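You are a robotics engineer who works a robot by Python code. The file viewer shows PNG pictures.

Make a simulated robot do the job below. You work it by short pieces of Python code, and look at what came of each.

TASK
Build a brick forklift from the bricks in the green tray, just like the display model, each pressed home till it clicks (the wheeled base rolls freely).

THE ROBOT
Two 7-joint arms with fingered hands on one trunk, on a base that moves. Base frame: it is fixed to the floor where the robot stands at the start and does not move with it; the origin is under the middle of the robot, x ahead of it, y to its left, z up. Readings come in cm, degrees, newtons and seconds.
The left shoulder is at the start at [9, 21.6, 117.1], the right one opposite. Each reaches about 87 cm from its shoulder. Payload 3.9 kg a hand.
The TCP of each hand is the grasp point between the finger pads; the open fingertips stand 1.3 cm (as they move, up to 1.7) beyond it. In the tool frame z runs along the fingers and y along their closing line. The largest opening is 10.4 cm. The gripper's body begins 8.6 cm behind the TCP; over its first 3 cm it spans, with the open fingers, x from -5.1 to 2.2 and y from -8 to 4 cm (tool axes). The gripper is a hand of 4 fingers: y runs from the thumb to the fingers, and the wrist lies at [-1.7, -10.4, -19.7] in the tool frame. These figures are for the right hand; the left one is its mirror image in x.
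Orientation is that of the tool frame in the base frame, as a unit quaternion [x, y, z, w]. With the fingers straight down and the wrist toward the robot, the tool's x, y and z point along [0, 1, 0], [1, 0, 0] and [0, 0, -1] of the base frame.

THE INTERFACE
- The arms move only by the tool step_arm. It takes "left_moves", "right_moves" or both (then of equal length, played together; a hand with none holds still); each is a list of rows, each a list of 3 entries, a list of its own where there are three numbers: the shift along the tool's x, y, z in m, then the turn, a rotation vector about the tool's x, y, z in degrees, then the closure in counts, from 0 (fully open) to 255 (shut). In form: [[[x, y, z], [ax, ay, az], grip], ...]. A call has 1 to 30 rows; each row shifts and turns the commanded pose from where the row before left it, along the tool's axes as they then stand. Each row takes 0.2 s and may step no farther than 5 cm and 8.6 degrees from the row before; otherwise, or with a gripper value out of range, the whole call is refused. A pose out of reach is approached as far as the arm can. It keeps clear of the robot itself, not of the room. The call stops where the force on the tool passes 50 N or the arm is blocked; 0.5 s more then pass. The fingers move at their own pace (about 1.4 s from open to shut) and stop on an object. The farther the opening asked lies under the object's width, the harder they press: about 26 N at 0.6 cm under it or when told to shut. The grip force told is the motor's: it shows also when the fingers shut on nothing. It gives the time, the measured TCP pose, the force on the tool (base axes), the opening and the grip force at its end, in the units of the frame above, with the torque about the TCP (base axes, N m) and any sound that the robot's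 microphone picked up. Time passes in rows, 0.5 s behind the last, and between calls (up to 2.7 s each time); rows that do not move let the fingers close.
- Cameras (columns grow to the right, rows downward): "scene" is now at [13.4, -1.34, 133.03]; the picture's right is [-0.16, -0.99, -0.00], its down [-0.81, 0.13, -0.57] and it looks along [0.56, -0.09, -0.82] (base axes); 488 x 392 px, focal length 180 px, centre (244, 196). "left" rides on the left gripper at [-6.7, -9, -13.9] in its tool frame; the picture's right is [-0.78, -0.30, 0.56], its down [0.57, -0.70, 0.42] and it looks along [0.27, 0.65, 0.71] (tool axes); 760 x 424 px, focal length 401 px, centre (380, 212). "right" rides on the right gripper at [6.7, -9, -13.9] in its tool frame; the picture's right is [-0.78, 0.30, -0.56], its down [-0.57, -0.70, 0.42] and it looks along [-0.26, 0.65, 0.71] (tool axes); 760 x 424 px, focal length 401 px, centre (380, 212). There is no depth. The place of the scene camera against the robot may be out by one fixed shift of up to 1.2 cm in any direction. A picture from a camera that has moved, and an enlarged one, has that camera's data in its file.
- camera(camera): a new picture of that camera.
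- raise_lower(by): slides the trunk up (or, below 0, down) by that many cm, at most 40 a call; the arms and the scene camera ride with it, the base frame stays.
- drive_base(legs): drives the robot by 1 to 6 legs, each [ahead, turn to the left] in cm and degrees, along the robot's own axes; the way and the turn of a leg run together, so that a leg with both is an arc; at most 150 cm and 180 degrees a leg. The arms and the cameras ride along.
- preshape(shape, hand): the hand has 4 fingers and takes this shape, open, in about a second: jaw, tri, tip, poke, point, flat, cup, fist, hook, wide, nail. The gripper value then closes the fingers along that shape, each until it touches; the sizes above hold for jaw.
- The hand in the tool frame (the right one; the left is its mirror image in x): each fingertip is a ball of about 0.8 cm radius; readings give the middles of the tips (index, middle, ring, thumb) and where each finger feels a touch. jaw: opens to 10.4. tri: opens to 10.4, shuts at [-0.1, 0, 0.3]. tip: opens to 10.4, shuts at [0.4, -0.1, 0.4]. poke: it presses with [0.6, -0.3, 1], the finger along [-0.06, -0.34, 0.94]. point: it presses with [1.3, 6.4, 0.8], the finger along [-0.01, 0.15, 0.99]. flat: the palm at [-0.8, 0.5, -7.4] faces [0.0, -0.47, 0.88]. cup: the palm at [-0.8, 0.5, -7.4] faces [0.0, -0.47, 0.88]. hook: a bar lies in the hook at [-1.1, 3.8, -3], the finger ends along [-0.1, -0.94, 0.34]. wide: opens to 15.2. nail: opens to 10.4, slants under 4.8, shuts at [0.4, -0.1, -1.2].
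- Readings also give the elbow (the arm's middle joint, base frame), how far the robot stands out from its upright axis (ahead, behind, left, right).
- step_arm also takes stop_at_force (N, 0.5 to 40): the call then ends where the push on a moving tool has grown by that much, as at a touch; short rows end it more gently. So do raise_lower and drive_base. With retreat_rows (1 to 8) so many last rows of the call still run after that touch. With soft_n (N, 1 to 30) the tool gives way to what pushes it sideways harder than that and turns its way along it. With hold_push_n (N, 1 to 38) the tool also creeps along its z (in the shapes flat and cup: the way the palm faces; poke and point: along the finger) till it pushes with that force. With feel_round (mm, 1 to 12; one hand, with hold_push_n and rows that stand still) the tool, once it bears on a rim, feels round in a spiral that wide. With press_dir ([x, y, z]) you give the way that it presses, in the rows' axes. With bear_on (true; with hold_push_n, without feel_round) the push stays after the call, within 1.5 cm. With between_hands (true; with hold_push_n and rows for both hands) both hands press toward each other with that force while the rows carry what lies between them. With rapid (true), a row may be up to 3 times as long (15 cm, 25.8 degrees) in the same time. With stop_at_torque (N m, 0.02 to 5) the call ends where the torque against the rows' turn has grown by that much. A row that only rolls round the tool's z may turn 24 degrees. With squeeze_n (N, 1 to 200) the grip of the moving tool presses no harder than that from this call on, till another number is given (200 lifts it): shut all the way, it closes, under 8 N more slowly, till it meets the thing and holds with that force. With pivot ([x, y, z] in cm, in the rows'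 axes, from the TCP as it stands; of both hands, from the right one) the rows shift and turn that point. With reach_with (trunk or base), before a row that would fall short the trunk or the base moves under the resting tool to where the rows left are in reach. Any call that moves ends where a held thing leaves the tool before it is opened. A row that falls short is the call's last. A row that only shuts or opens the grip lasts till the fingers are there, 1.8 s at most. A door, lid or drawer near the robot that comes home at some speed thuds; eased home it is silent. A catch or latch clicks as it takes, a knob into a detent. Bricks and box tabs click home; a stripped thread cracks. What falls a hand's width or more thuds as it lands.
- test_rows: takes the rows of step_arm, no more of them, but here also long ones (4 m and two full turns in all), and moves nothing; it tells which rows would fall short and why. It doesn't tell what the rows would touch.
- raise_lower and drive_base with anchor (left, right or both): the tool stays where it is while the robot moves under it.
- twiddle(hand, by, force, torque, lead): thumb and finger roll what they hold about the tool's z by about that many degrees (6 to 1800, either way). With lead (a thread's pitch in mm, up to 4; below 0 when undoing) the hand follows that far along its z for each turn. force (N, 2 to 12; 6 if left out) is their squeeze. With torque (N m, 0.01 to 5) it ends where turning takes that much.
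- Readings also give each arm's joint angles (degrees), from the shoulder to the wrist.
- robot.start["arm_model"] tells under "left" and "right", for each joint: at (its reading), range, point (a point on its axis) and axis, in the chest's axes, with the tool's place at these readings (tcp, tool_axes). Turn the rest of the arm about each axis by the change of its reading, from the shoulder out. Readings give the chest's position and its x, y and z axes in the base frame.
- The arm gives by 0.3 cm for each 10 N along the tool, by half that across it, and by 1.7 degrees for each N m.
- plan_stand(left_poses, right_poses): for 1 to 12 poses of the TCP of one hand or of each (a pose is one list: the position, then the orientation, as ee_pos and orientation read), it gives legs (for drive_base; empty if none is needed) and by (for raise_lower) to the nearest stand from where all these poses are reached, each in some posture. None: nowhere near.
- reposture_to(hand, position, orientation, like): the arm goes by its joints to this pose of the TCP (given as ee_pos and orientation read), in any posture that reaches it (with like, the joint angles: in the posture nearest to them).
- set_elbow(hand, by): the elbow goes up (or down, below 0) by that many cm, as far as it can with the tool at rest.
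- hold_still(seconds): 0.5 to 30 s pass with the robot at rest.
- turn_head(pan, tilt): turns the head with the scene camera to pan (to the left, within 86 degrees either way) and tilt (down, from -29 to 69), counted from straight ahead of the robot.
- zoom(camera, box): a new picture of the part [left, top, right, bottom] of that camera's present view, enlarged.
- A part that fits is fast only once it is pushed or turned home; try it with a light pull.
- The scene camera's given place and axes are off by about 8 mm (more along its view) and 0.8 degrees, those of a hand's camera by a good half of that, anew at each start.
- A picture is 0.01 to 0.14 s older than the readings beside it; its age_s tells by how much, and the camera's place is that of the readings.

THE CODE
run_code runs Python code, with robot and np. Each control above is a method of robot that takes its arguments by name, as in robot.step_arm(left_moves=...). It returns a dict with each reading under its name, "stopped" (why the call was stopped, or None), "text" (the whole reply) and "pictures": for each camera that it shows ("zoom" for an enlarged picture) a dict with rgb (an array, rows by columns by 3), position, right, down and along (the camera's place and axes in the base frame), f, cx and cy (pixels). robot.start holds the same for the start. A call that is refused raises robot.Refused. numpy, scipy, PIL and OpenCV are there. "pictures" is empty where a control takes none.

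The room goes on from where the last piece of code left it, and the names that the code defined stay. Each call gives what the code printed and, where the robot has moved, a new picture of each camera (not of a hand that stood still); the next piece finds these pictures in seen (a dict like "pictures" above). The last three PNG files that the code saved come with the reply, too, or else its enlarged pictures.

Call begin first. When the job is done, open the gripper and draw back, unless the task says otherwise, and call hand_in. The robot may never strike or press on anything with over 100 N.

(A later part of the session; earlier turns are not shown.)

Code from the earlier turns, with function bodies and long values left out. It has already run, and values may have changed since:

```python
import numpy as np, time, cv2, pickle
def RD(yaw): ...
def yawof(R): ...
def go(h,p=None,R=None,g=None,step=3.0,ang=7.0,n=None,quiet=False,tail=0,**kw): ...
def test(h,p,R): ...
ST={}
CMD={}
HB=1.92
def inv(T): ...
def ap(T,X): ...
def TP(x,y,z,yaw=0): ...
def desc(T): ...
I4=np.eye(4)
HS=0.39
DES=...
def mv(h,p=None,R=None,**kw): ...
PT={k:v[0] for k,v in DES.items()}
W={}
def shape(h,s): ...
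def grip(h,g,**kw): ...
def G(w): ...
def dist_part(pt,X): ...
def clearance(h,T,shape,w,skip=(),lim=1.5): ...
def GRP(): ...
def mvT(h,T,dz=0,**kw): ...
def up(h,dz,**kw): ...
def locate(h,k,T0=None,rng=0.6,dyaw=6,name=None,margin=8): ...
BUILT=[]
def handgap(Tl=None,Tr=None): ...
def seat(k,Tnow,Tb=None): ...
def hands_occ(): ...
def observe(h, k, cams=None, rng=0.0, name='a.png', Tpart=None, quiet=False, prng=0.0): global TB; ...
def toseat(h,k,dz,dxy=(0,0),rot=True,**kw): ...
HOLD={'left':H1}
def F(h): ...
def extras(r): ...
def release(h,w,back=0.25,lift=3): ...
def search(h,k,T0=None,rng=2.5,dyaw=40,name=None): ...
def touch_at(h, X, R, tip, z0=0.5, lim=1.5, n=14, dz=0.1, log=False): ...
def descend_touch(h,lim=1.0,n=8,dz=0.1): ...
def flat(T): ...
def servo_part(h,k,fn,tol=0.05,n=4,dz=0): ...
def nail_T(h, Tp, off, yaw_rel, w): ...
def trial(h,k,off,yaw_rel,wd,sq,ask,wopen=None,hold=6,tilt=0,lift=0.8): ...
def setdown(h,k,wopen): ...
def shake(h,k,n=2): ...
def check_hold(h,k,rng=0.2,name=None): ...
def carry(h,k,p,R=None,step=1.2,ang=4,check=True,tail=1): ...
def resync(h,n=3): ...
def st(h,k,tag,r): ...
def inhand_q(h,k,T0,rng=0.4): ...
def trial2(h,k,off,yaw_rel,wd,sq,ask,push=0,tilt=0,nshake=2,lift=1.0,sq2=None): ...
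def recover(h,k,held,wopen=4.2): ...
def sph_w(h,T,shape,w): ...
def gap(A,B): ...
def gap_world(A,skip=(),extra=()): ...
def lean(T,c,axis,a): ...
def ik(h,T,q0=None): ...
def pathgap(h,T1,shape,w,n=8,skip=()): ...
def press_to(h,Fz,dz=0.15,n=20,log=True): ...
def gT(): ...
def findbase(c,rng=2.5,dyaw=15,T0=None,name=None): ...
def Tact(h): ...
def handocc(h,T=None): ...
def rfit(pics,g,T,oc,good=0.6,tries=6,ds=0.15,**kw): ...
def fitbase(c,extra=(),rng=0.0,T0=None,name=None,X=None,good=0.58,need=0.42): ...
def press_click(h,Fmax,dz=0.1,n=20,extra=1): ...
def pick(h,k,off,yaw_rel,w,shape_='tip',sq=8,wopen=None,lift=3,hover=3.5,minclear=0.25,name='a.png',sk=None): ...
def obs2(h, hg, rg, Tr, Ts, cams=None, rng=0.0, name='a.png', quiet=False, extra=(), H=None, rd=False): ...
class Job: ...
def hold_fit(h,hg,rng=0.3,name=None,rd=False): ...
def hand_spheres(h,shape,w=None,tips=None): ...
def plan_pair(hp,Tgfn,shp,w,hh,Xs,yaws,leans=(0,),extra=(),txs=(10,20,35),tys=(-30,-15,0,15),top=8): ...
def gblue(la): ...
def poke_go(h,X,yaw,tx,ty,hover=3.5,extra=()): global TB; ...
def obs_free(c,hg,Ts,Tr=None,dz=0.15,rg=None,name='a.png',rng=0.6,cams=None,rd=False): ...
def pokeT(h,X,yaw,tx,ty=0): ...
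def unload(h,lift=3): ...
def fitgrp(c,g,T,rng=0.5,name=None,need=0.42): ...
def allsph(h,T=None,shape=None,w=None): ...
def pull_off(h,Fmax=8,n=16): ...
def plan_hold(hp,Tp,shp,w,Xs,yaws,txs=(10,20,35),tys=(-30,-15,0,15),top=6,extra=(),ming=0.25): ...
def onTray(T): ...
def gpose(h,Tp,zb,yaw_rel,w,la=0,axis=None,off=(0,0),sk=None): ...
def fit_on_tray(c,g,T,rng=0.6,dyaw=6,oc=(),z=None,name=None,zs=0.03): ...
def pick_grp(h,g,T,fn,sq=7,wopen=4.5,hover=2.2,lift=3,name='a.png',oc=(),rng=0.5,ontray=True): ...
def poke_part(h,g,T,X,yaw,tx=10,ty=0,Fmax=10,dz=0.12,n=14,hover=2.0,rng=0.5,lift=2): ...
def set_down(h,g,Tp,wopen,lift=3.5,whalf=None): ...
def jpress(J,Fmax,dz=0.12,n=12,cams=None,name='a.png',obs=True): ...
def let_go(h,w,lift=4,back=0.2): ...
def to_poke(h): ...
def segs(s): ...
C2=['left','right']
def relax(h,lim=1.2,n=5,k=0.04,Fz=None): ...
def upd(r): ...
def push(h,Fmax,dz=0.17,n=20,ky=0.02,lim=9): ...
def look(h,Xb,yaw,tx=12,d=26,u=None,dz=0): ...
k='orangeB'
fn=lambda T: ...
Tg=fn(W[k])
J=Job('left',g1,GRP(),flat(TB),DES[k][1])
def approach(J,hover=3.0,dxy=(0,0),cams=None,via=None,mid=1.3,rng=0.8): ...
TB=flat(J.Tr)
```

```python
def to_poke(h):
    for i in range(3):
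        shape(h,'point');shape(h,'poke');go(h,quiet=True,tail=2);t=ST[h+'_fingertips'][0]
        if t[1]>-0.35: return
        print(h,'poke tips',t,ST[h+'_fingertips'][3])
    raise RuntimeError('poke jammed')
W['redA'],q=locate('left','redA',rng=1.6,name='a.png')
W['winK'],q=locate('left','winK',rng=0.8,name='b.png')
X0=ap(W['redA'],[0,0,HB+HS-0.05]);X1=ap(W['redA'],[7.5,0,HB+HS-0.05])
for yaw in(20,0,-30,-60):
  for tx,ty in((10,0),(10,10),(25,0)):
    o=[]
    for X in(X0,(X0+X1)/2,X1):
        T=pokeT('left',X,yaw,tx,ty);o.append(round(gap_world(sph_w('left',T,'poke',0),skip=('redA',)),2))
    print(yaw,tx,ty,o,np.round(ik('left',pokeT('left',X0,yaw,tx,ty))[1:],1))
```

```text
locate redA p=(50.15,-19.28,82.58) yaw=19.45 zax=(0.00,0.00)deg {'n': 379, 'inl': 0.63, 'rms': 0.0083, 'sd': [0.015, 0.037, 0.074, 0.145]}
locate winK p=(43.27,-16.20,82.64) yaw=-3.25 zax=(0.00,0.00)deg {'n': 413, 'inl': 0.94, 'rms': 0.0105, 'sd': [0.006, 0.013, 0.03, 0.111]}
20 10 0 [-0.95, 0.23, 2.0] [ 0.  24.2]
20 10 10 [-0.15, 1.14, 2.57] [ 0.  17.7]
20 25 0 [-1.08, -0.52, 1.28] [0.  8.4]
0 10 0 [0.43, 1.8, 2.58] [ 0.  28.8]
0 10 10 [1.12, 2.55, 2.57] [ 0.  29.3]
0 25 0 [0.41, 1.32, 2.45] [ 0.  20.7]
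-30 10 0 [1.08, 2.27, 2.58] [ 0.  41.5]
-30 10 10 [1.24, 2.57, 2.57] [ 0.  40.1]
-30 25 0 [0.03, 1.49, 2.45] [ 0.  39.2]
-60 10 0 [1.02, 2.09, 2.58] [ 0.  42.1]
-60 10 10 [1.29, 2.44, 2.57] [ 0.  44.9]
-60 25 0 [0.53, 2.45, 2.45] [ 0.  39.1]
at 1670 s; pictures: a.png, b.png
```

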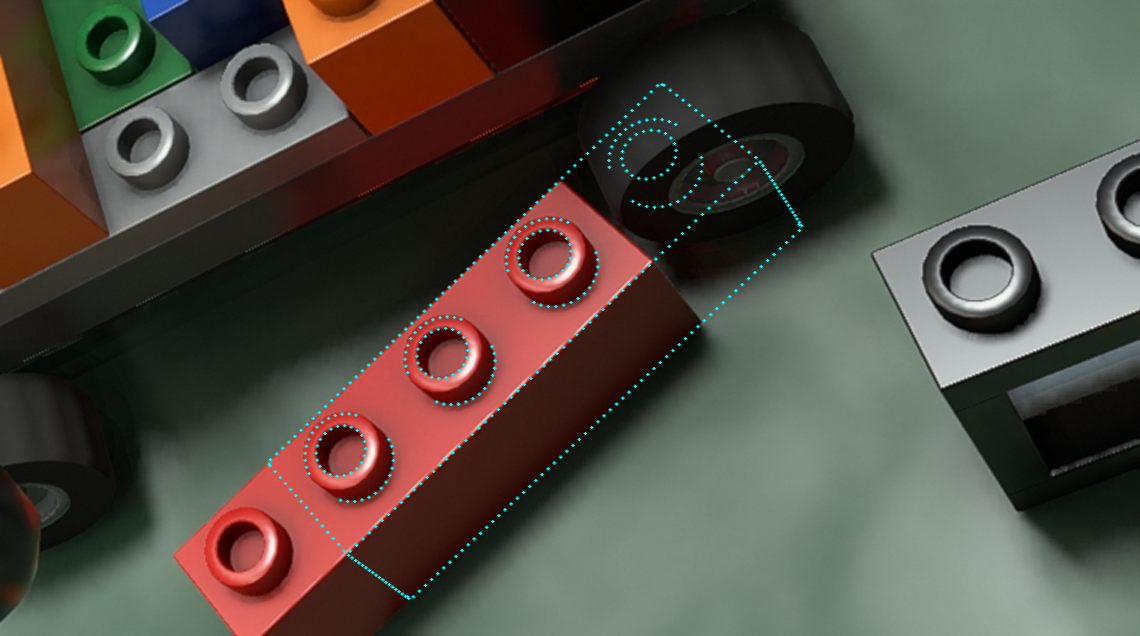

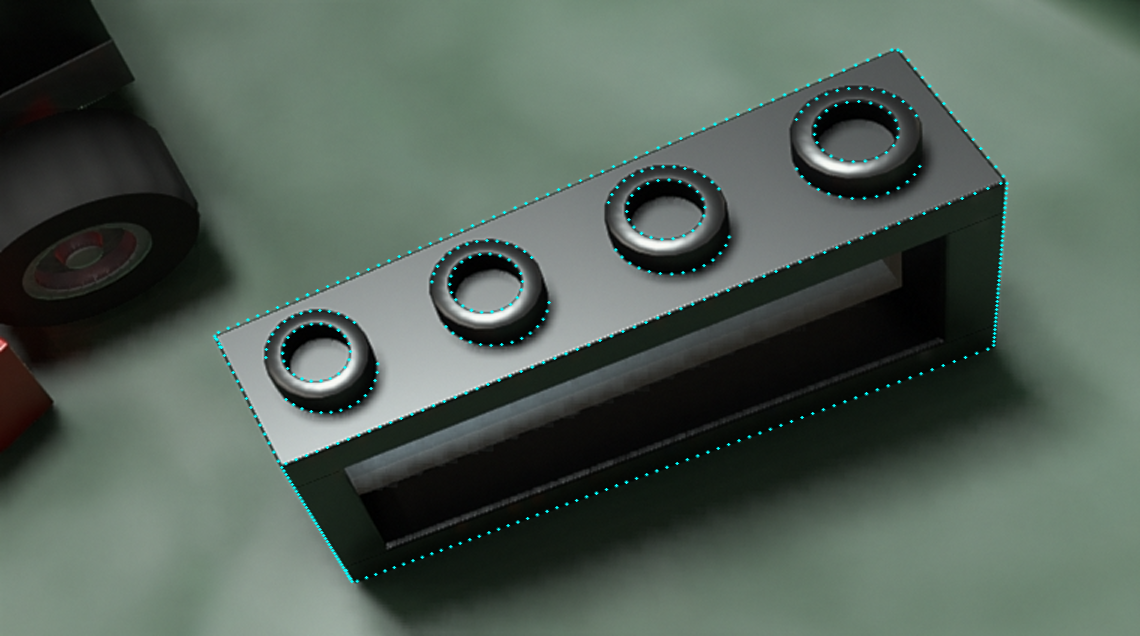

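```python
W['redA'],q=locate('left','redA',W['redA']@TP(1.6,0,0),rng=0.3)
T=pokeT('left',ap(W['redA'],[0,0,HB+HS-0.1]),-30,10,5)
print(pathgap('left',TP(0,0,2)@T,'poke',0))
mvT('left',T,4,quiet=True);mvT('left',T,1.5,quiet=True,tail=2)
W['redA'],q=locate('left','redA',rng=0.4)
T=pokeT('left',ap(W['redA'],[0,0,HB+HS-0.1]),-30,10,5)
mvT('left',T,0.3,quiet=True,tail=2,step=0.4,stop_at_force=3)
descend_touch('left',lim=1.2,n=10,dz=0.1)
d=W['redA'][:3,0]
for i in range(5):
    go('left',CMD['left'][0]+d*1.0,step=0.25,tail=2,quiet=True);print(F('left'),end=' ')
up('left',2.5,step=0.6,quiet=True,tail=2)
W['redA']=search('left','redA',W['redA']@TP(5,0,0),rng=1.0,dyaw=16,name='a.png')[0]
```

```text
locate redA p=(51.66,-18.76,82.56) yaw=19.45 zax=(0.00,0.00)deg {'n': 379, 'inl': 0.92, 'rms': 0.0079, 'sd': [0.009, 0.019, 0.039, 0.1]}
[13.83  2.05]
locate redA p=(51.97,-18.76,82.32) yaw=19.32 zax=(0.00,0.00)deg {'n': 240, 'inl': 0.87, 'rms': 0.0065, 'sd': [0.035, 0.008, 0.054, 0.177]}
touch after 5 F [ 1.38 -0.38  2.49] M [-0.03, 0.02, 0.07] {}
[-0.69  0.01  0.67] [-1.92 -0.21  1.94] [-0.59  0.67  0.74] [-0.27  0.94  1.12] [-1.41  0.16  0.61] locate redA p=(56.29,-17.49,82.51) yaw=1.42 zax=(0.00,0.00)deg {'n': 308, 'inl': 0.75, 'rms': 0.0082, 'sd': [0.036, 0.007, 0.055, 0.149]}
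at 1689 s; pictures: scene, left, a.png
```

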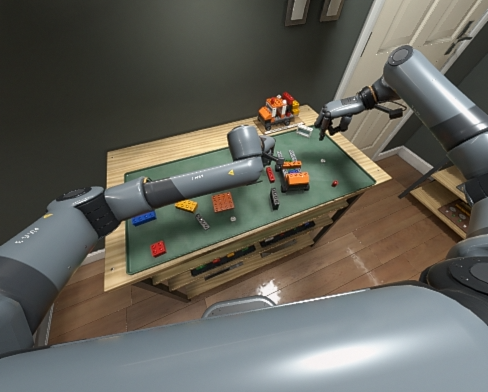

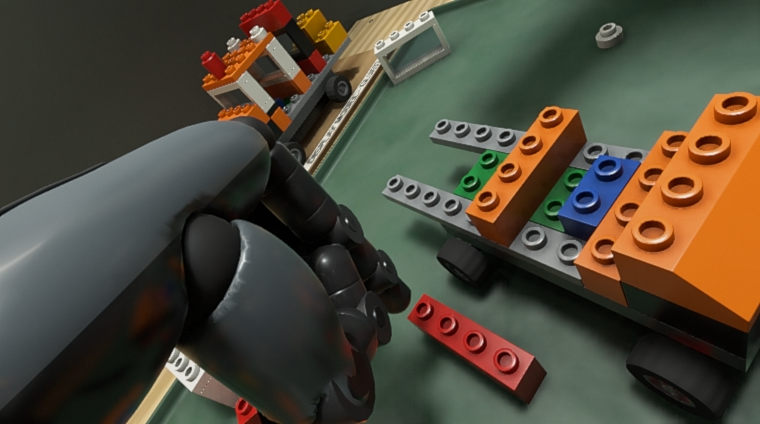

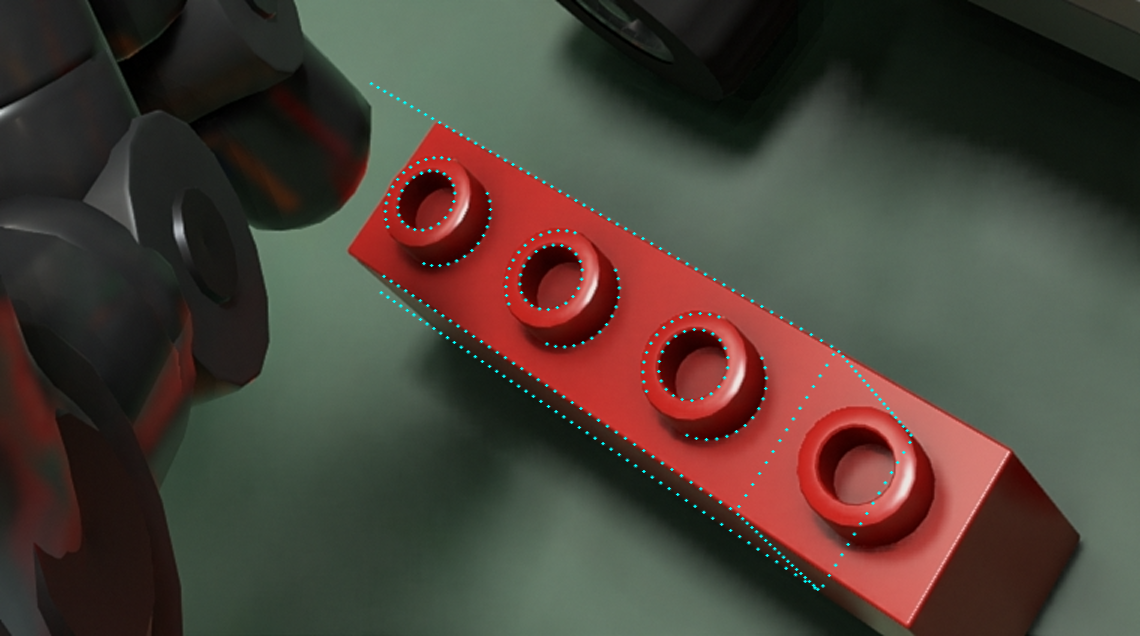

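```python
W['redA'],q=locate('left','redA',W['redA']@TP(-1.6,0,0),rng=0.3)
W['redA'],W['redB']=W['redB'],W['redA']
up('left',5,quiet=True)
mv('left',[46,12,97],RD(-60),quiet=True)
k='redA';g1=[(PT[k],I4)]
shape('right','tip');grip('right',G(7.6),quiet=True)
W[k]=W[k]@TP(0,0,0,180)
fn=lambda T:gpose('right',T,1.35,0,6.34)
Tg=fn(W[k]);print(yawof(Tg[:3,:3]),clearance('right',Tg,'tip',7.6))
mv('right',[*Tg[:2,3],95],Tg[:3,:3],quiet=True);resync('right')
```

```text
Traceback (most recent call last):
  File "code168", line 1, in <module>
    W['redA'],q=locate('left','redA',W['redA']@TP(-1.6,0,0),rng=0.3)
                ~~~~~~^^^^^^^^^^^^^^^^^^^^^^^^^^^^^^^^^^^^^^^^^^^^^^
IndexError: too many indices for array: array is 1-dimensional, but 2 were indexed
at 1689 s; pictures: none, as the robot has not moved
```

```python
W['redA'],q=locate('left','redA',TP(54.7,-17.53,82.5,1.4),rng=0.3)
W['redA'],W['redB']=W['redB'],W['redA']
up('left',5,quiet=True)
mv('left',[46,12,97],RD(-60),quiet=True)
k='redA';g1=[(PT[k],I4)]
shape('right','tip');grip('right',G(7.6),quiet=True)
W[k]=W[k]@TP(0,0,0,180)
fn=lambda T:gpose('right',T,1.35,0,6.34)
Tg=fn(W[k]);print(yawof(Tg[:3,:3]),clearance('right',Tg,'tip',7.6))
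mv('right',[*Tg[:2,3],95],Tg[:3,:3],quiet=True);resync('right')
mvT('right',Tg,5,quiet=True,tail=2)
W[k],q=locate('right',k,rng=0.6,name='a.png');W['winA'],q=locate('right','winA',rng=0.6,name='b.png')
print(clearance('right',fn(W[k]),'tip',7.6))
```

```text
locate redA p=(54.71,-17.54,82.47) yaw=1.37 zax=(0.00,0.00)deg {'n': 393, 'inl': 0.88, 'rms': 0.0079, 'sd': [0.019, 0.004, 0.033, 0.088]}
65.99288078500871 {'redA': 0.59, 'winA': 0.61, 'tray': 0.52}
resync right [-0.04 -0.21 -0.18] [-0.02 -0.11  0.11]
locate redA p=(62.46,-9.97,82.28) yaw=73.70 zax=(0.00,0.00)deg {'n': 404, 'inl': 0.92, 'rms': 0.0089, 'sd': [0.015, 0.009, 0.033, 0.106]}
locate winA p=(68.86,-6.25,82.30) yaw=13.51 zax=(0.00,0.00)deg {'n': 259, 'inl': 0.83, 'rms': 0.007, 'sd': [0.04, 0.026, 0.054, 0.186]}
{'redA': 0.59, 'winA': 0.63, 'tray': 0.4}
at 1701 s; pictures: scene, right, left, a.png, b.png
```

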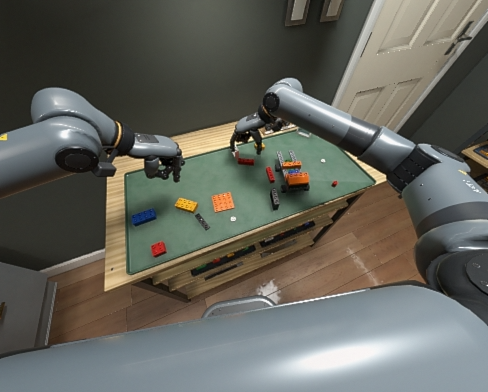

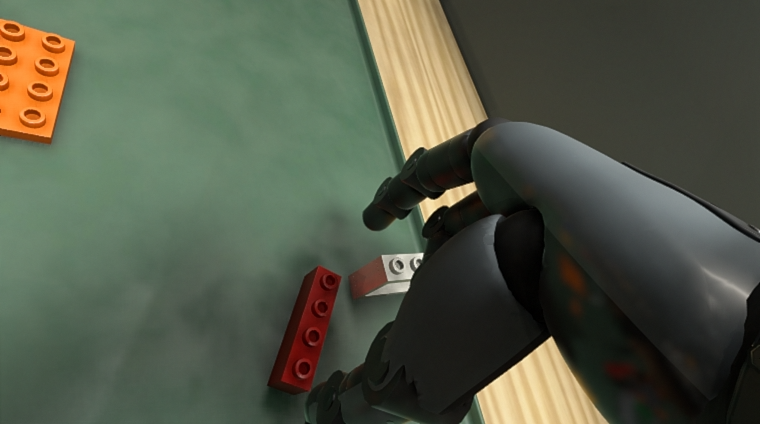

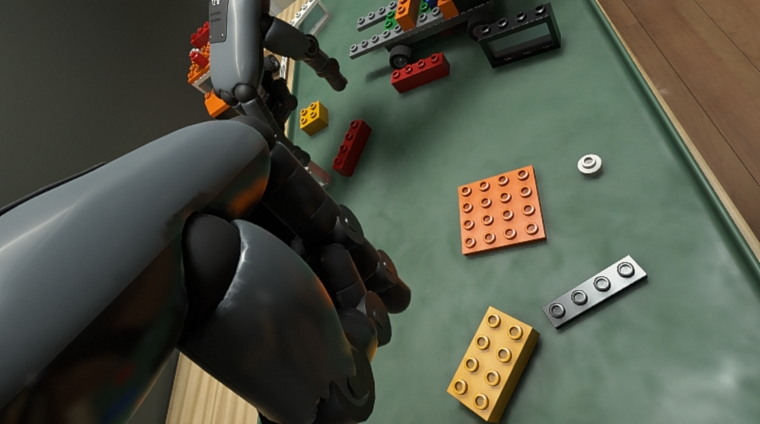

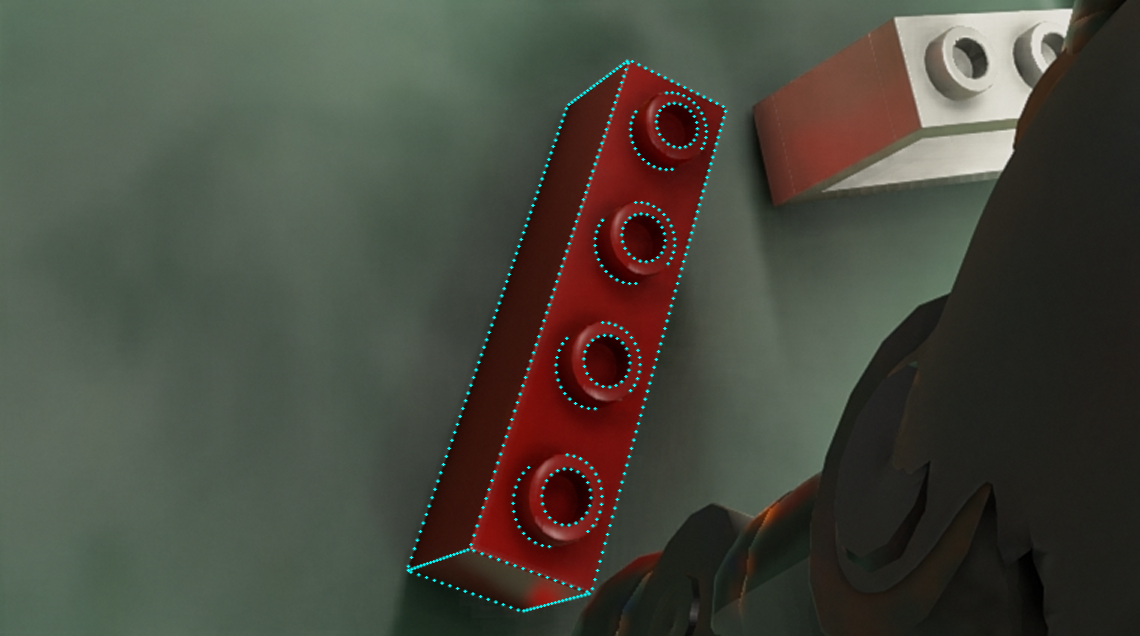

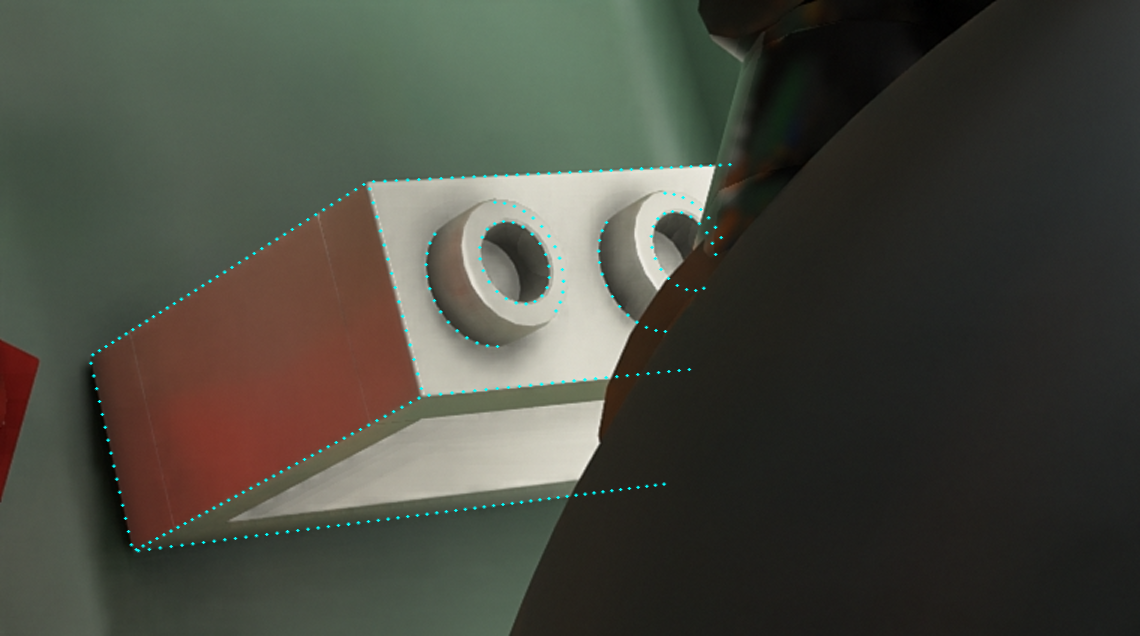

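```python
for la in(0,-6,-10,-14):
  for wo in(7.6,7.2):
    Tg=gpose('right',W[k],1.4,0,6.34,la=la);S=hand_spheres('right','tip',wo);d=dist_part(PT['winA'],ap(inv(W['winA'])@Tg,S[:,:3]))-S[:,3];i=d.argmin()
    H=inv(Tg)@W[k];Ts=flat(TB)@DES[k][1]@inv(H)
    if yawof(Ts[:3,:3])<0: Ts=flat(TB)@DES[k][1]@TP(0,0,0,180)@inv(H)
    print(la,wo,round(d[i],2),np.round(S[i],1),clearance('right',Ts,'tip',7.4,skip=(k,)))
  plan_hold('right',Ts,'tip',6,[(-4.0,1.6,2*HB+0.3),(-2.4,1.6,HB+0.3)],range(-90,-39,10),top=2)
```

```text
0 7.6 0.67 [-1.1  2.8 -3.4  0.9] {'forkB': 1.17, 'forkA': 1.1, 'tray': 4.46}
0 7.2 0.67 [-1.1  2.8 -3.4  0.9] {'forkB': 1.17, 'forkA': 1.1, 'tray': 4.46}
(3.2, 1.34, (-4.0, 1.6, 4.14), -90, 10, 0) 43
(3.27, 1.34, (-4.0, 1.6, 4.14), -80, 10, 0) 46
-6 7.6 1.03 [-1.1  2.8 -3.4  0.9] {'forkB': 1.17, 'forkA': 1.1, 'tray': 4.47}
-6 7.2 1.03 [-1.1  2.8 -3.4  0.9] {'forkB': 1.17, 'forkA': 1.1, 'tray': 4.47}
(2.3, 1.34, (-4.0, 1.6, 4.14), -70, 10, 0) 43
(2.61, 1.34, (-4.0, 1.6, 4.14), -60, 10, 0) 41
-10 7.6 1.11 [1.1 4.6 0.4 0.8] {'forkB': 1.18, 'forkA': 1.1, 'tray': 4.47}
-10 7.2 1.11 [1.1 4.4 0.4 0.8] {'forkB': 1.18, 'forkA': 1.1, 'tray': 4.47}
(2.31, 1.35, (-4.0, 1.6, 4.14), -50, 10, 0) 40
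(2.82, 1.35, (-4.0, 1.6, 4.14), -40, 10, 0) 39
-14 7.6 1.11 [1.1 4.6 0.4 0.8] {'forkB': 1.18, 'forkA': 1.09, 'tray': 4.48}
-14 7.2 1.1 [1.1 4.4 0.4 0.8] {'forkB': 1.18, 'forkA': 1.09, 'tray': 4.48}
(2.17, 1.35, (-4.0, 1.6, 4.14), -40, 10, 0) 39
(2.29, 1.28, (-4.0, 1.6, 4.14), -60, 20, 0) 37
at 1701 s; pictures: none, as the robot has not moved
```

```python
fn=lambda T:gpose('right',T,1.4,0,6.34,la=-7)
pick_grp('right',g1,W[k],fn,sq=8,wopen=7.5,hover=3.0,rng=0.3,lift=9)
W.pop(k)
J=Job('right',g1,GRP(),flat(TB),DES[k][1])
T=J.target(0);print(np.round(T[:3,3],1),yawof(T[:3,:3]),clearance('right',T,'tip',6,skip=(k,)))
mv('right',[62,-34,CMD['right'][0][2]],T[:3,:3],quiet=True,step=2.5)
Tr=poke_go('left',(-4.0,1.6,2*HB+0.3),-62,10,0,hover=3.0)
press_to('left',6,dz=0.15,n=16);relax('left',Fz=7)
J.Tr=flat(Tr);C2=['right','left']
approach(J,cams=C2)
okk=J.align(0.52,tol=0.045,cams=C2,rtol=0.7,name='a.png');print(okk,handgap(),F('left'))
```

```text
tray fit p=(62.59,-9.94,82.31) yaw=73.90 zax=(-0.01,0.00)deg 0.87 404
tray fit p=(62.63,-9.98,82.25) yaw=73.93 zax=(-0.00,0.00)deg 0.76 398
closed w 5.88 gf 7.9 [0.08 0.03 0.06] [[0.92, 3.56, 0.42], [-0.07, -3.82, 0.31]]
hold p=(62.67,-9.92,83.08) yaw=75.48 zax=(0.86,-1.09)deg tool [ 0.7  -0.01  1.91] 0.75 w 5.89
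[ 58.1 -24.9  88.3] 78.70026585403531 {'base': 1.18, 'forkB': 0.66, 'forkA': 0.78, 'orangeB': 1.49, 'tray': 4.57}
path [10.05  3.05]
p=(52.20,-24.67,85.74) yaw=-2.31 zax=(-0.04,-0.03)deg 0.83
path [9.77 0.15]
[[-0.2, 0.2, 0.0], [0.2, 0.1, 0.0], [0.1, -0.2, -0.1], [0.2, -0.3, -0.2], [0.3, -0.5, 0.7], [0.2, -0.6, 1.9], [0.1, -1.6, 3.6], [-0.3, -2.6, 5.9], [-0.0, -2.1, 7.7]]
relax left [ 0.02 -0.62  6.84]
pathgap [2.63 4.28]
resync right [0.09 0.01 0.12] [0.31 0.09 0.04]
hold p=(57.79,-24.97,90.03) yaw=86.65 zax=(-1.54,0.05)deg tool [ 0.75 -0.11  1.77] 0.82 w 5.95
obs d=[0.576, -0.738, 3.319] rot=[4.63, -1.53, -1.11] inl=0.79 sd=[0.028, 0.033, 0.042, 0.353, 0.304, 0.241] [right ref inl=0.73 n=2081] [left ref inl=0.86 n=649] p=(51.65,-24.30,86.00) yaw=-2.27 zax=(0.25,4.63)deg
obs d=[-0.094, 0.091, 1.305] rot=[-0.16, 0.61, -0.06] inl=0.78 sd=[0.026, 0.032, 0.044, 0.361, 0.311, 0.228] [right ref inl=0.66 n=1825] [left ref inl=0.84 n=634] p=(51.73,-24.42,86.03) yaw=-2.24 zax=(0.28,5.05)deg
obs d=[0.013, 0.018, 0.542] rot=[-0.5, 0.37, -0.3] inl=0.8 sd=[0.023, 0.027, 0.04, 0.327, 0.311, 0.213] [right ref inl=0.71 n=1886] [left ref inl=0.85 n=628] p=(51.68,-24.46,86.06) yaw=-2.24 zax=(0.36,5.02)deg
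True 1.8 [-0.31 -2.54  6.08]
at 1740 s; pictures: scene, right, left, a.png
```

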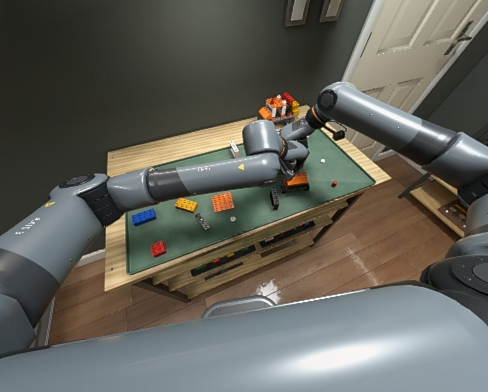

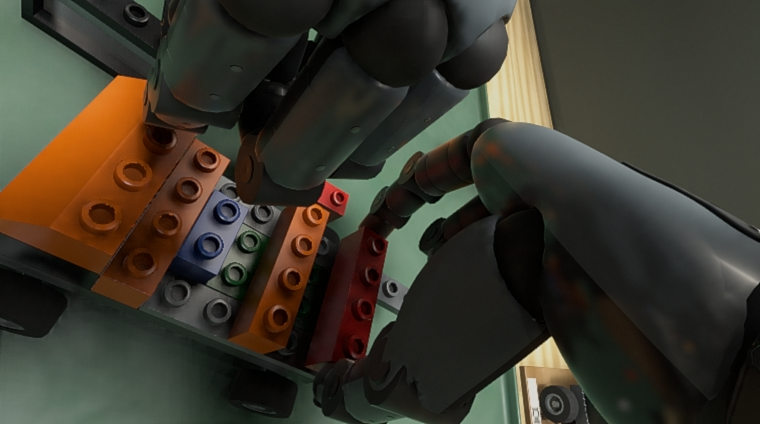

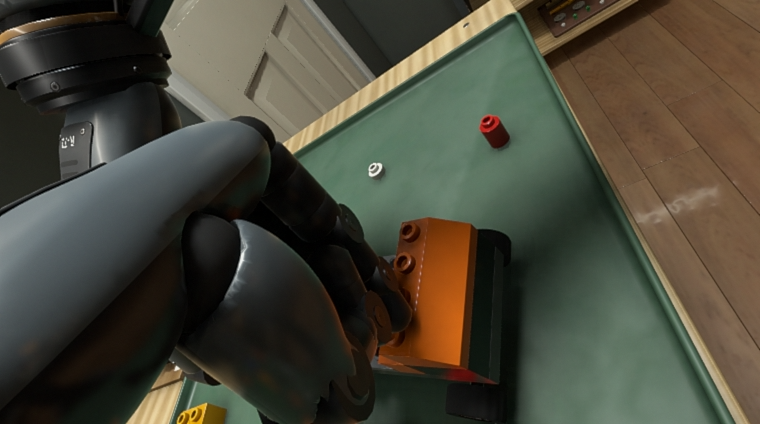

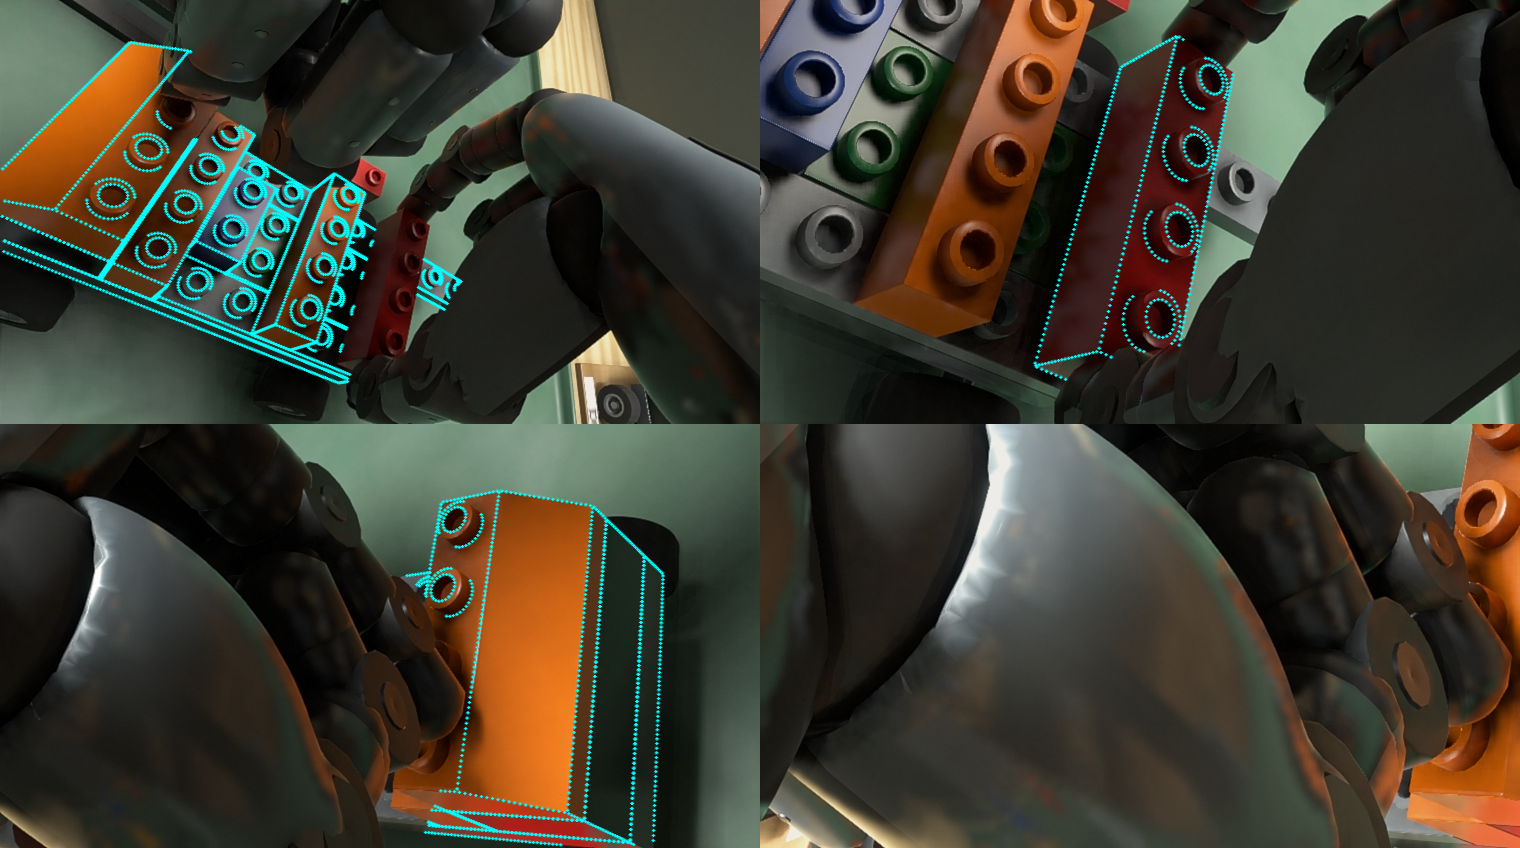

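```python
up('right',0.8,quiet=True)
for i in range(4):
    go('left',CMD['left'][0]+[0,-0.2,-0.06],tail=3,quiet=True);print(F('left'))
J.Tr=TP(51.7,-24.75,85.7,-2.24)
J.obs(rng=0.4,name='a.png');print(handgap())
```

```text
[-0.04 -2.95  7.34]
[ 0.13 -3.45  6.88]
[-0.12 -1.33  6.84]
[0.16 1.09 7.79]
obs d=[-0.353, 0.393, 1.733] rot=[-5.09, 0.53, 0.13] inl=0.8 sd=[0.026, 0.029, 0.046, 0.364, 0.317, 0.237] [right ref inl=0.67 n=1711] p=(52.05,-24.72,85.62) yaw=-2.48 zax=(0.17,0.03)deg
1.7
at 1745 s; pictures: scene, right, left, a.png
```

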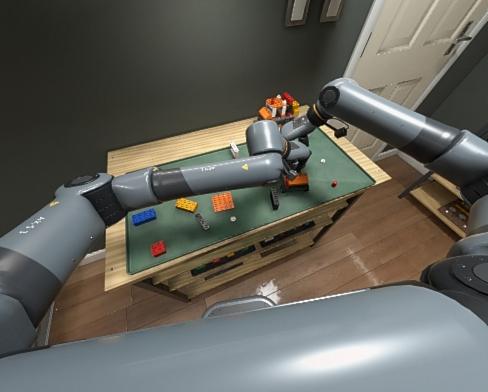

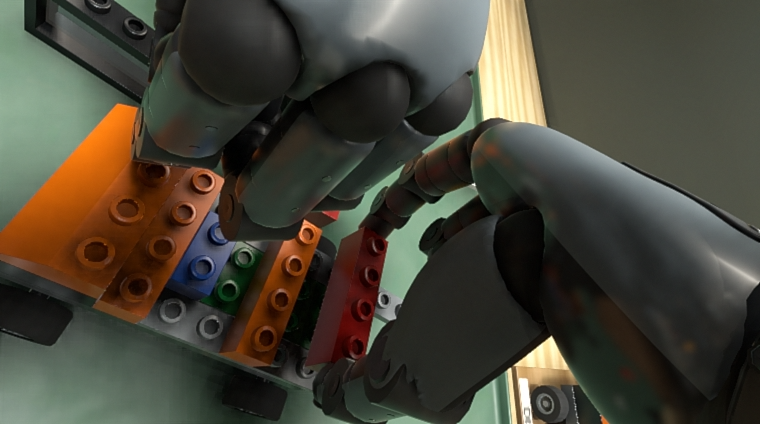

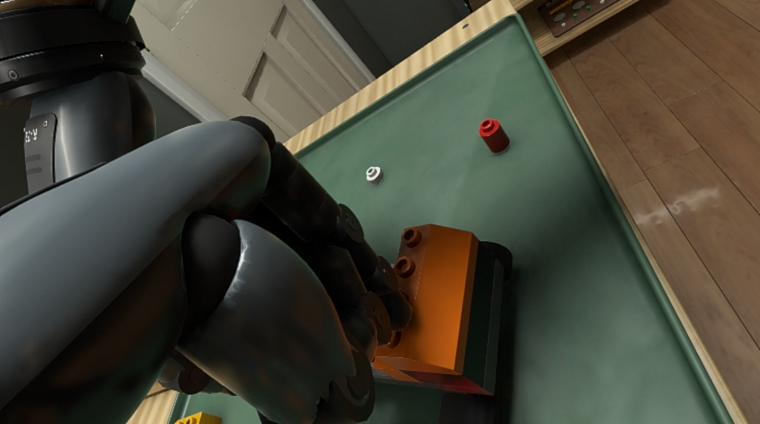

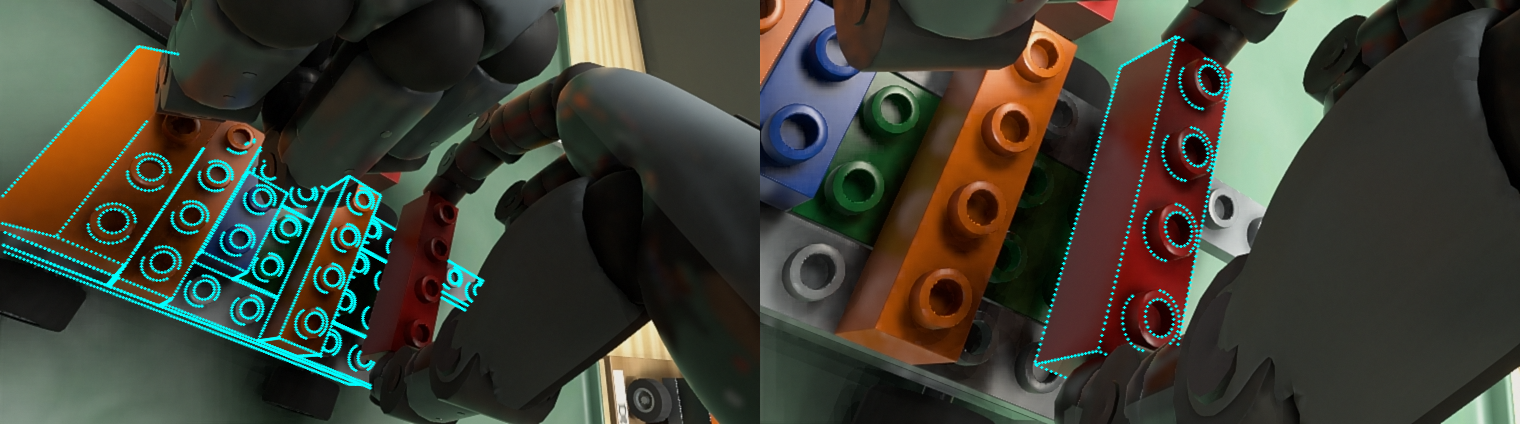

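```python
J.to(1.2);relax('left',Fz=7,lim=1.5);J.obs()
okk=J.align(0.52,tol=0.045,rtol=0.7,name='a.png');print(okk,handgap(),F('left'))
assert okk and abs(J.Tr[1,2])<0.02
r=jpress(J,3,dz=0.12,n=5);print(F('left'))
```

```text
relax left [-0.03  0.01  7.36]
obs d=[0.149, 0.02, 1.196] rot=[-0.54, 0.04, 0.31] inl=0.8 sd=[0.026, 0.031, 0.044, 0.362, 0.295, 0.228] [right ref inl=0.74 n=1950] p=(51.92,-24.71,85.60) yaw=-2.53 zax=(-0.02,-0.58)deg
obs d=[-0.065, -0.018, 0.624] rot=[-0.55, -0.08, 0.07] inl=0.78 sd=[0.024, 0.027, 0.04, 0.327, 0.301, 0.211] [right ref inl=0.76 n=1774] p=(51.97,-24.72,85.53) yaw=-2.54 zax=(-0.04,-0.17)deg
obs d=[-0.012, -0.022, 0.566] rot=[-0.52, 0.03, 0.02] inl=0.76 sd=[0.024, 0.028, 0.04, 0.333, 0.303, 0.214] [right ref inl=0.75 n=1844] p=(51.98,-24.70,85.50) yaw=-2.57 zax=(-0.09,-0.10)deg
True 2.0 [-0.12  0.09  7.49]
Fz [-0.2, 1.4, 2.9, 4.2] last F [ 0.07 -0.16  4.24] M [0.01, 0.05, -0.05] []
obs d=[0.008, -0.007, 0.283] rot=[-0.43, -0.14, -0.14] inl=0.83 sd=[0.024, 0.028, 0.04, 0.325, 0.291, 0.218] [right ref inl=0.74 n=1760] p=(51.96,-24.73,85.39) yaw=-2.52 zax=(0.02,-0.09)deg
[-0.27 -0.46  6.54]
at 1753 s; pictures: scene, right, a.png
```

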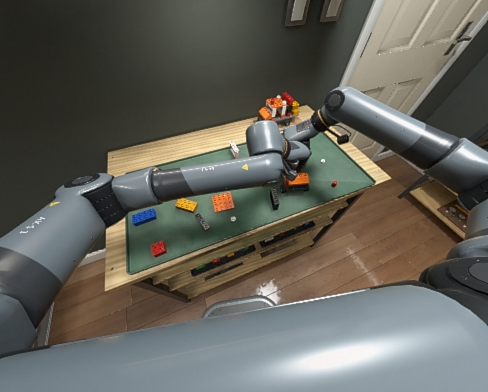

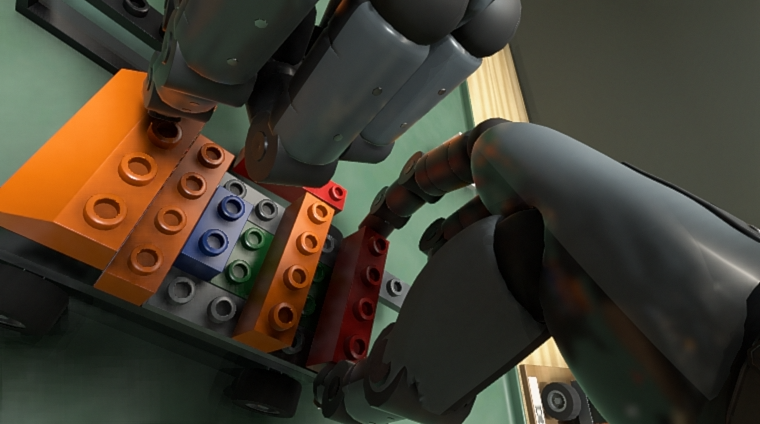

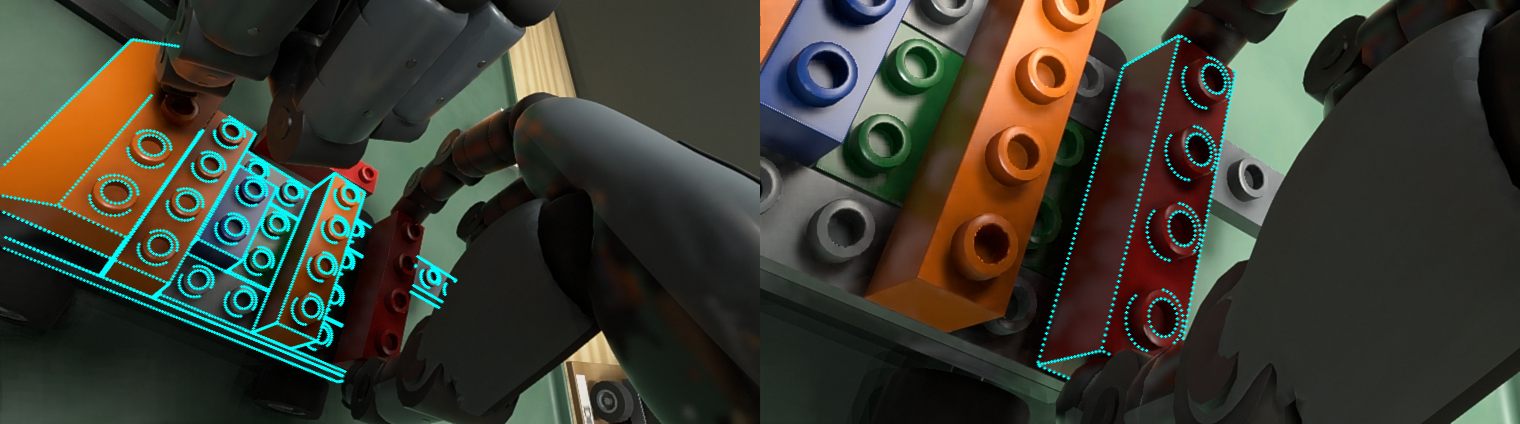

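```python
grip('right',255,squeeze_n=14,tail=3,quiet=True);print(ST['right_gripper_width'],F('right'))
r=jpress(J,15,dz=0.2,n=7);print(np.round(HOLD['right'][:3,3],2),F('left'))
```

```text
5.8 [-0.1  -0.21  3.97]
   >>> heard click at 1758.6
Fz [7.5, 9.3, 11.2, 11.0, 13.0, 14.8] last F [-0.84 -1.59 14.81] M [0.01, 0.07, -0.02] [(4, {'heard': 'click'})]
obs d=[-0.065, -0.053, 0.035] rot=[-0.69, 0.64, -0.27] inl=0.8 sd=[0.055, 0.044, 0.057, 0.464, 0.648, 0.354] [right ref inl=0.77 n=1712] p=(51.94,-24.78,84.69) yaw=-2.43 zax=(0.33,-0.15)deg
[ 0.79 -0.25  1.42] [0.87 0.54 6.37]
at 1760 s; pictures: scene, right, a.png
```

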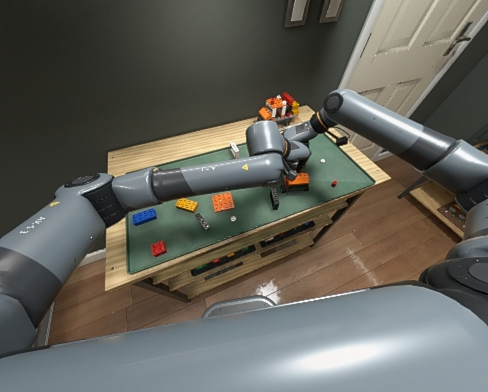

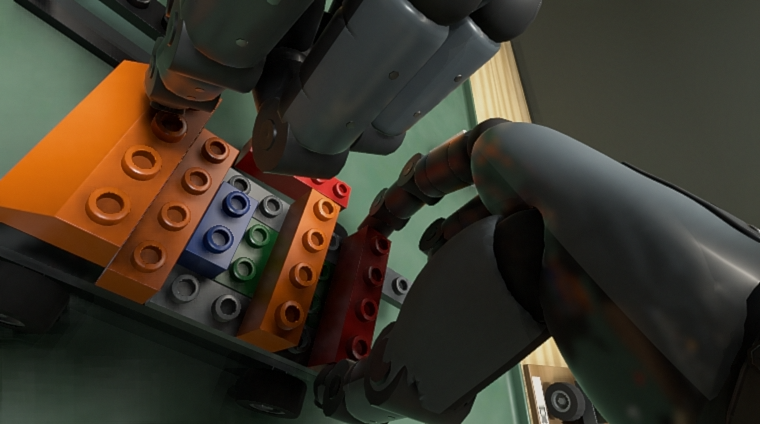

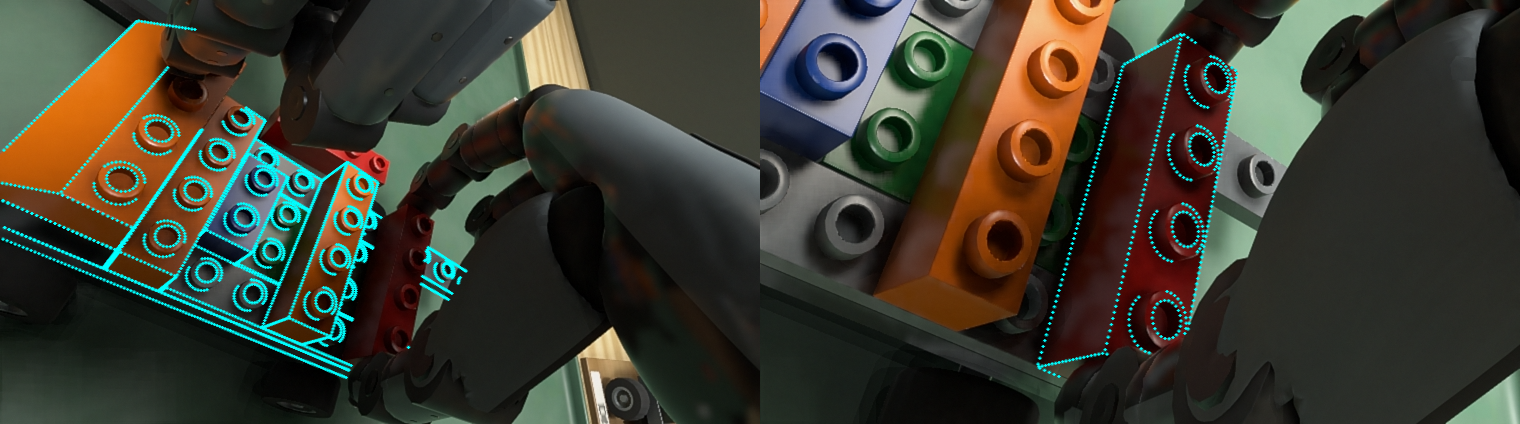

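```python
BUILT.append(k);TB=flat(J.Tr);TB[2,3]=85.62
up('right',0.8,step=0.3,tail=2,quiet=True);grip('right',G(6.2),tail=2,quiet=True);grip('right',G(7.4),tail=3,quiet=True)
unload('left',lift=2.0)
go('left',CMD['left'][0]+[-1.5,4,3],quiet=True)
up('right',6,step=0.8,quiet=True)
mv('left',[46,20,99],RD(-50),quiet=True)
Hy=inv(DES['yel24'][1])@DES['yel22'][1];print(desc(Hy))
for h in('left','right'):
  for a in(0,90,180,270):
    Tg=gpose(h,W['yel22'],1.35,a,3.14);print(h,'pick',round(yawof(Tg[:3,:3])),np.round(ik(h,Tg)[1:],1),clearance(h,Tg,'tip',4.4),end=' | ')
    Tg=gpose(h,W['yel24']@TP(0,0,HB),1.35,a,3.14);print('put',a,round(yawof(Tg[:3,:3])),np.round(ik(h,Tg)[1:],1))
```

```text
p=(0.00,0.00,1.92) yaw=-90.00 zax=(0.00,0.00)deg
left pick -62 [ 3.  17.5] {'yel22': 0.59, 'tray': 0.52} | put 0 -105 [ 0.  27.2]
left pick 28 [5.3 5. ] {'yel22': 0.59, 'tray': 0.52} | put 90 -15 [0.  4.4]
left pick 118 [33.5  3.6] {'yel22': 0.59, 'tray': 0.52} | put 180 75 [0. 0.]
left pick -152 [31.7 16.9] {'yel22': 0.59, 'tray': 0.52} | put 270 165 [ 0.  19.7]
right pick -85 [ 0.  22.8] {'yel22': 0.59, 'tray': 0.52} | put 0 -128 [0.  7.6]
right pick 5 [ 0.  56.6] {'yel22': 0.59, 'tray': 0.52} | put 90 -38 [ 0.  19.8]
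right pick 95 [ 2.4 18.7] {'yel22': 0.59, 'tray': 0.52} | put 180 52 [ 0.  27.9]
right pick -175 [16.9  8.4] {'yel22': 0.59, 'tray': 0.52} | put 270 142 [ 0.  36.3]
at 1774 s; pictures: scene, right, left
```

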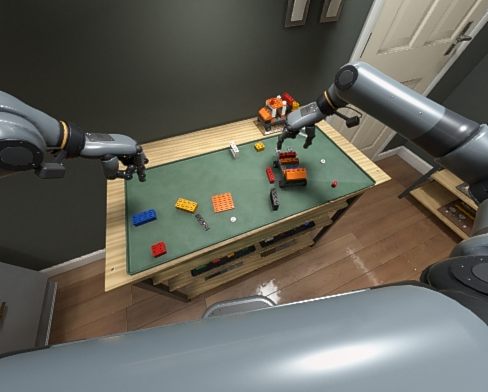

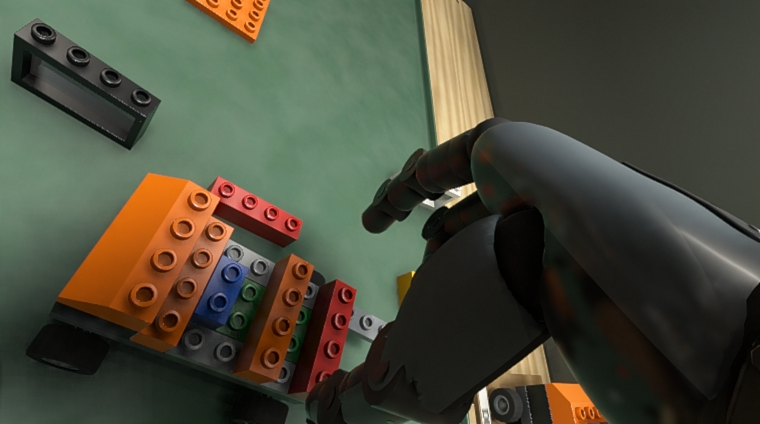

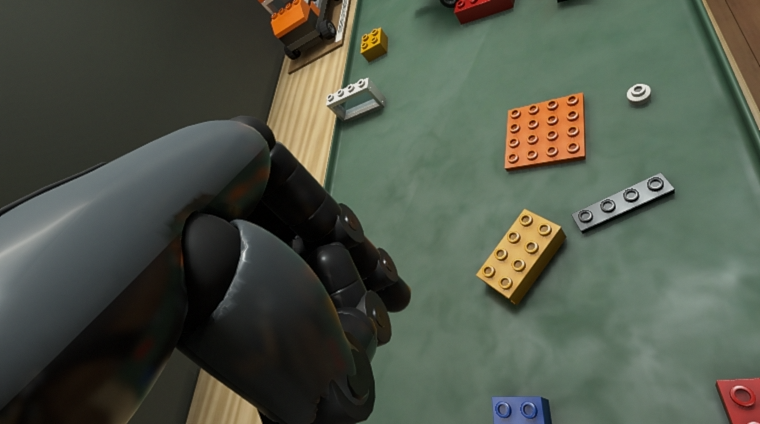

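```python
k='yel22';g1=[(PT[k],I4)];gy=[(PT['yel24'],I4)]
grip('right',G(4.4),quiet=True)
fn=lambda T:gpose('right',T,1.35,90,3.14)
Tg=fn(W[k]);mv('right',[*Tg[:2,3],95],Tg[:3,:3],quiet=True);resync('right')
pick_grp('right',g1,W[k],fn,sq=8,wopen=4.4,hover=3.0,rng=0.8,lift=9)
W.pop(k)
mv('left',[48,32,101],RD(-30),quiet=True)
Hy=TP(0,0,HB,0)
for a in(0,180):
    Tt=W['yel24']@Hy@TP(0,0,0,a)@inv(HOLD['right']);print(a,yawof(Tt[:3,:3]),handgap(None,Tt))
mv('right',[52,0,CMD['right'][0][2]],RD(70),quiet=True)
Tt=W['yel24']@Hy@TP(0,0,0,180)@inv(HOLD['right'])
print(test('right',Tt[:3,3]+[0,0,3],Tt[:3,:3])['text'])
```

```text
resync right [-0.08  0.21 -0.13] [-0.47 -0.34  0.07]
tray fit p=(70.40,-16.94,82.39) yaw=-73.64 zax=(-0.00,0.00)deg 0.91 328
tray fit p=(70.34,-16.58,82.38) yaw=-73.54 zax=(-0.00,0.00)deg 0.93 353
closed w 2.35 gf 7.8 [0.15 0.07 0.16] [[0.78, 1.76, 0.49], [-0.15, -2.32, 0.27]]
hold p=(70.29,-16.80,83.37) yaw=-70.92 zax=(-0.12,0.09)deg tool [ 0.23 -0.12  1.7 ] 0.81 w 2.34
0 -40.857923600640135 6.1
180 139.14207639935987 13.7
every row is in reach
right fingertips at the last pose, as now bent (base frame): [[44.0, 13.0, 88.6], [46.8, 13.2, 94.9], [48.2, 14.5, 95.6], [47.7, 10.9, 88.8]]
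at 1793 s; pictures: scene, right, left, a.png
```

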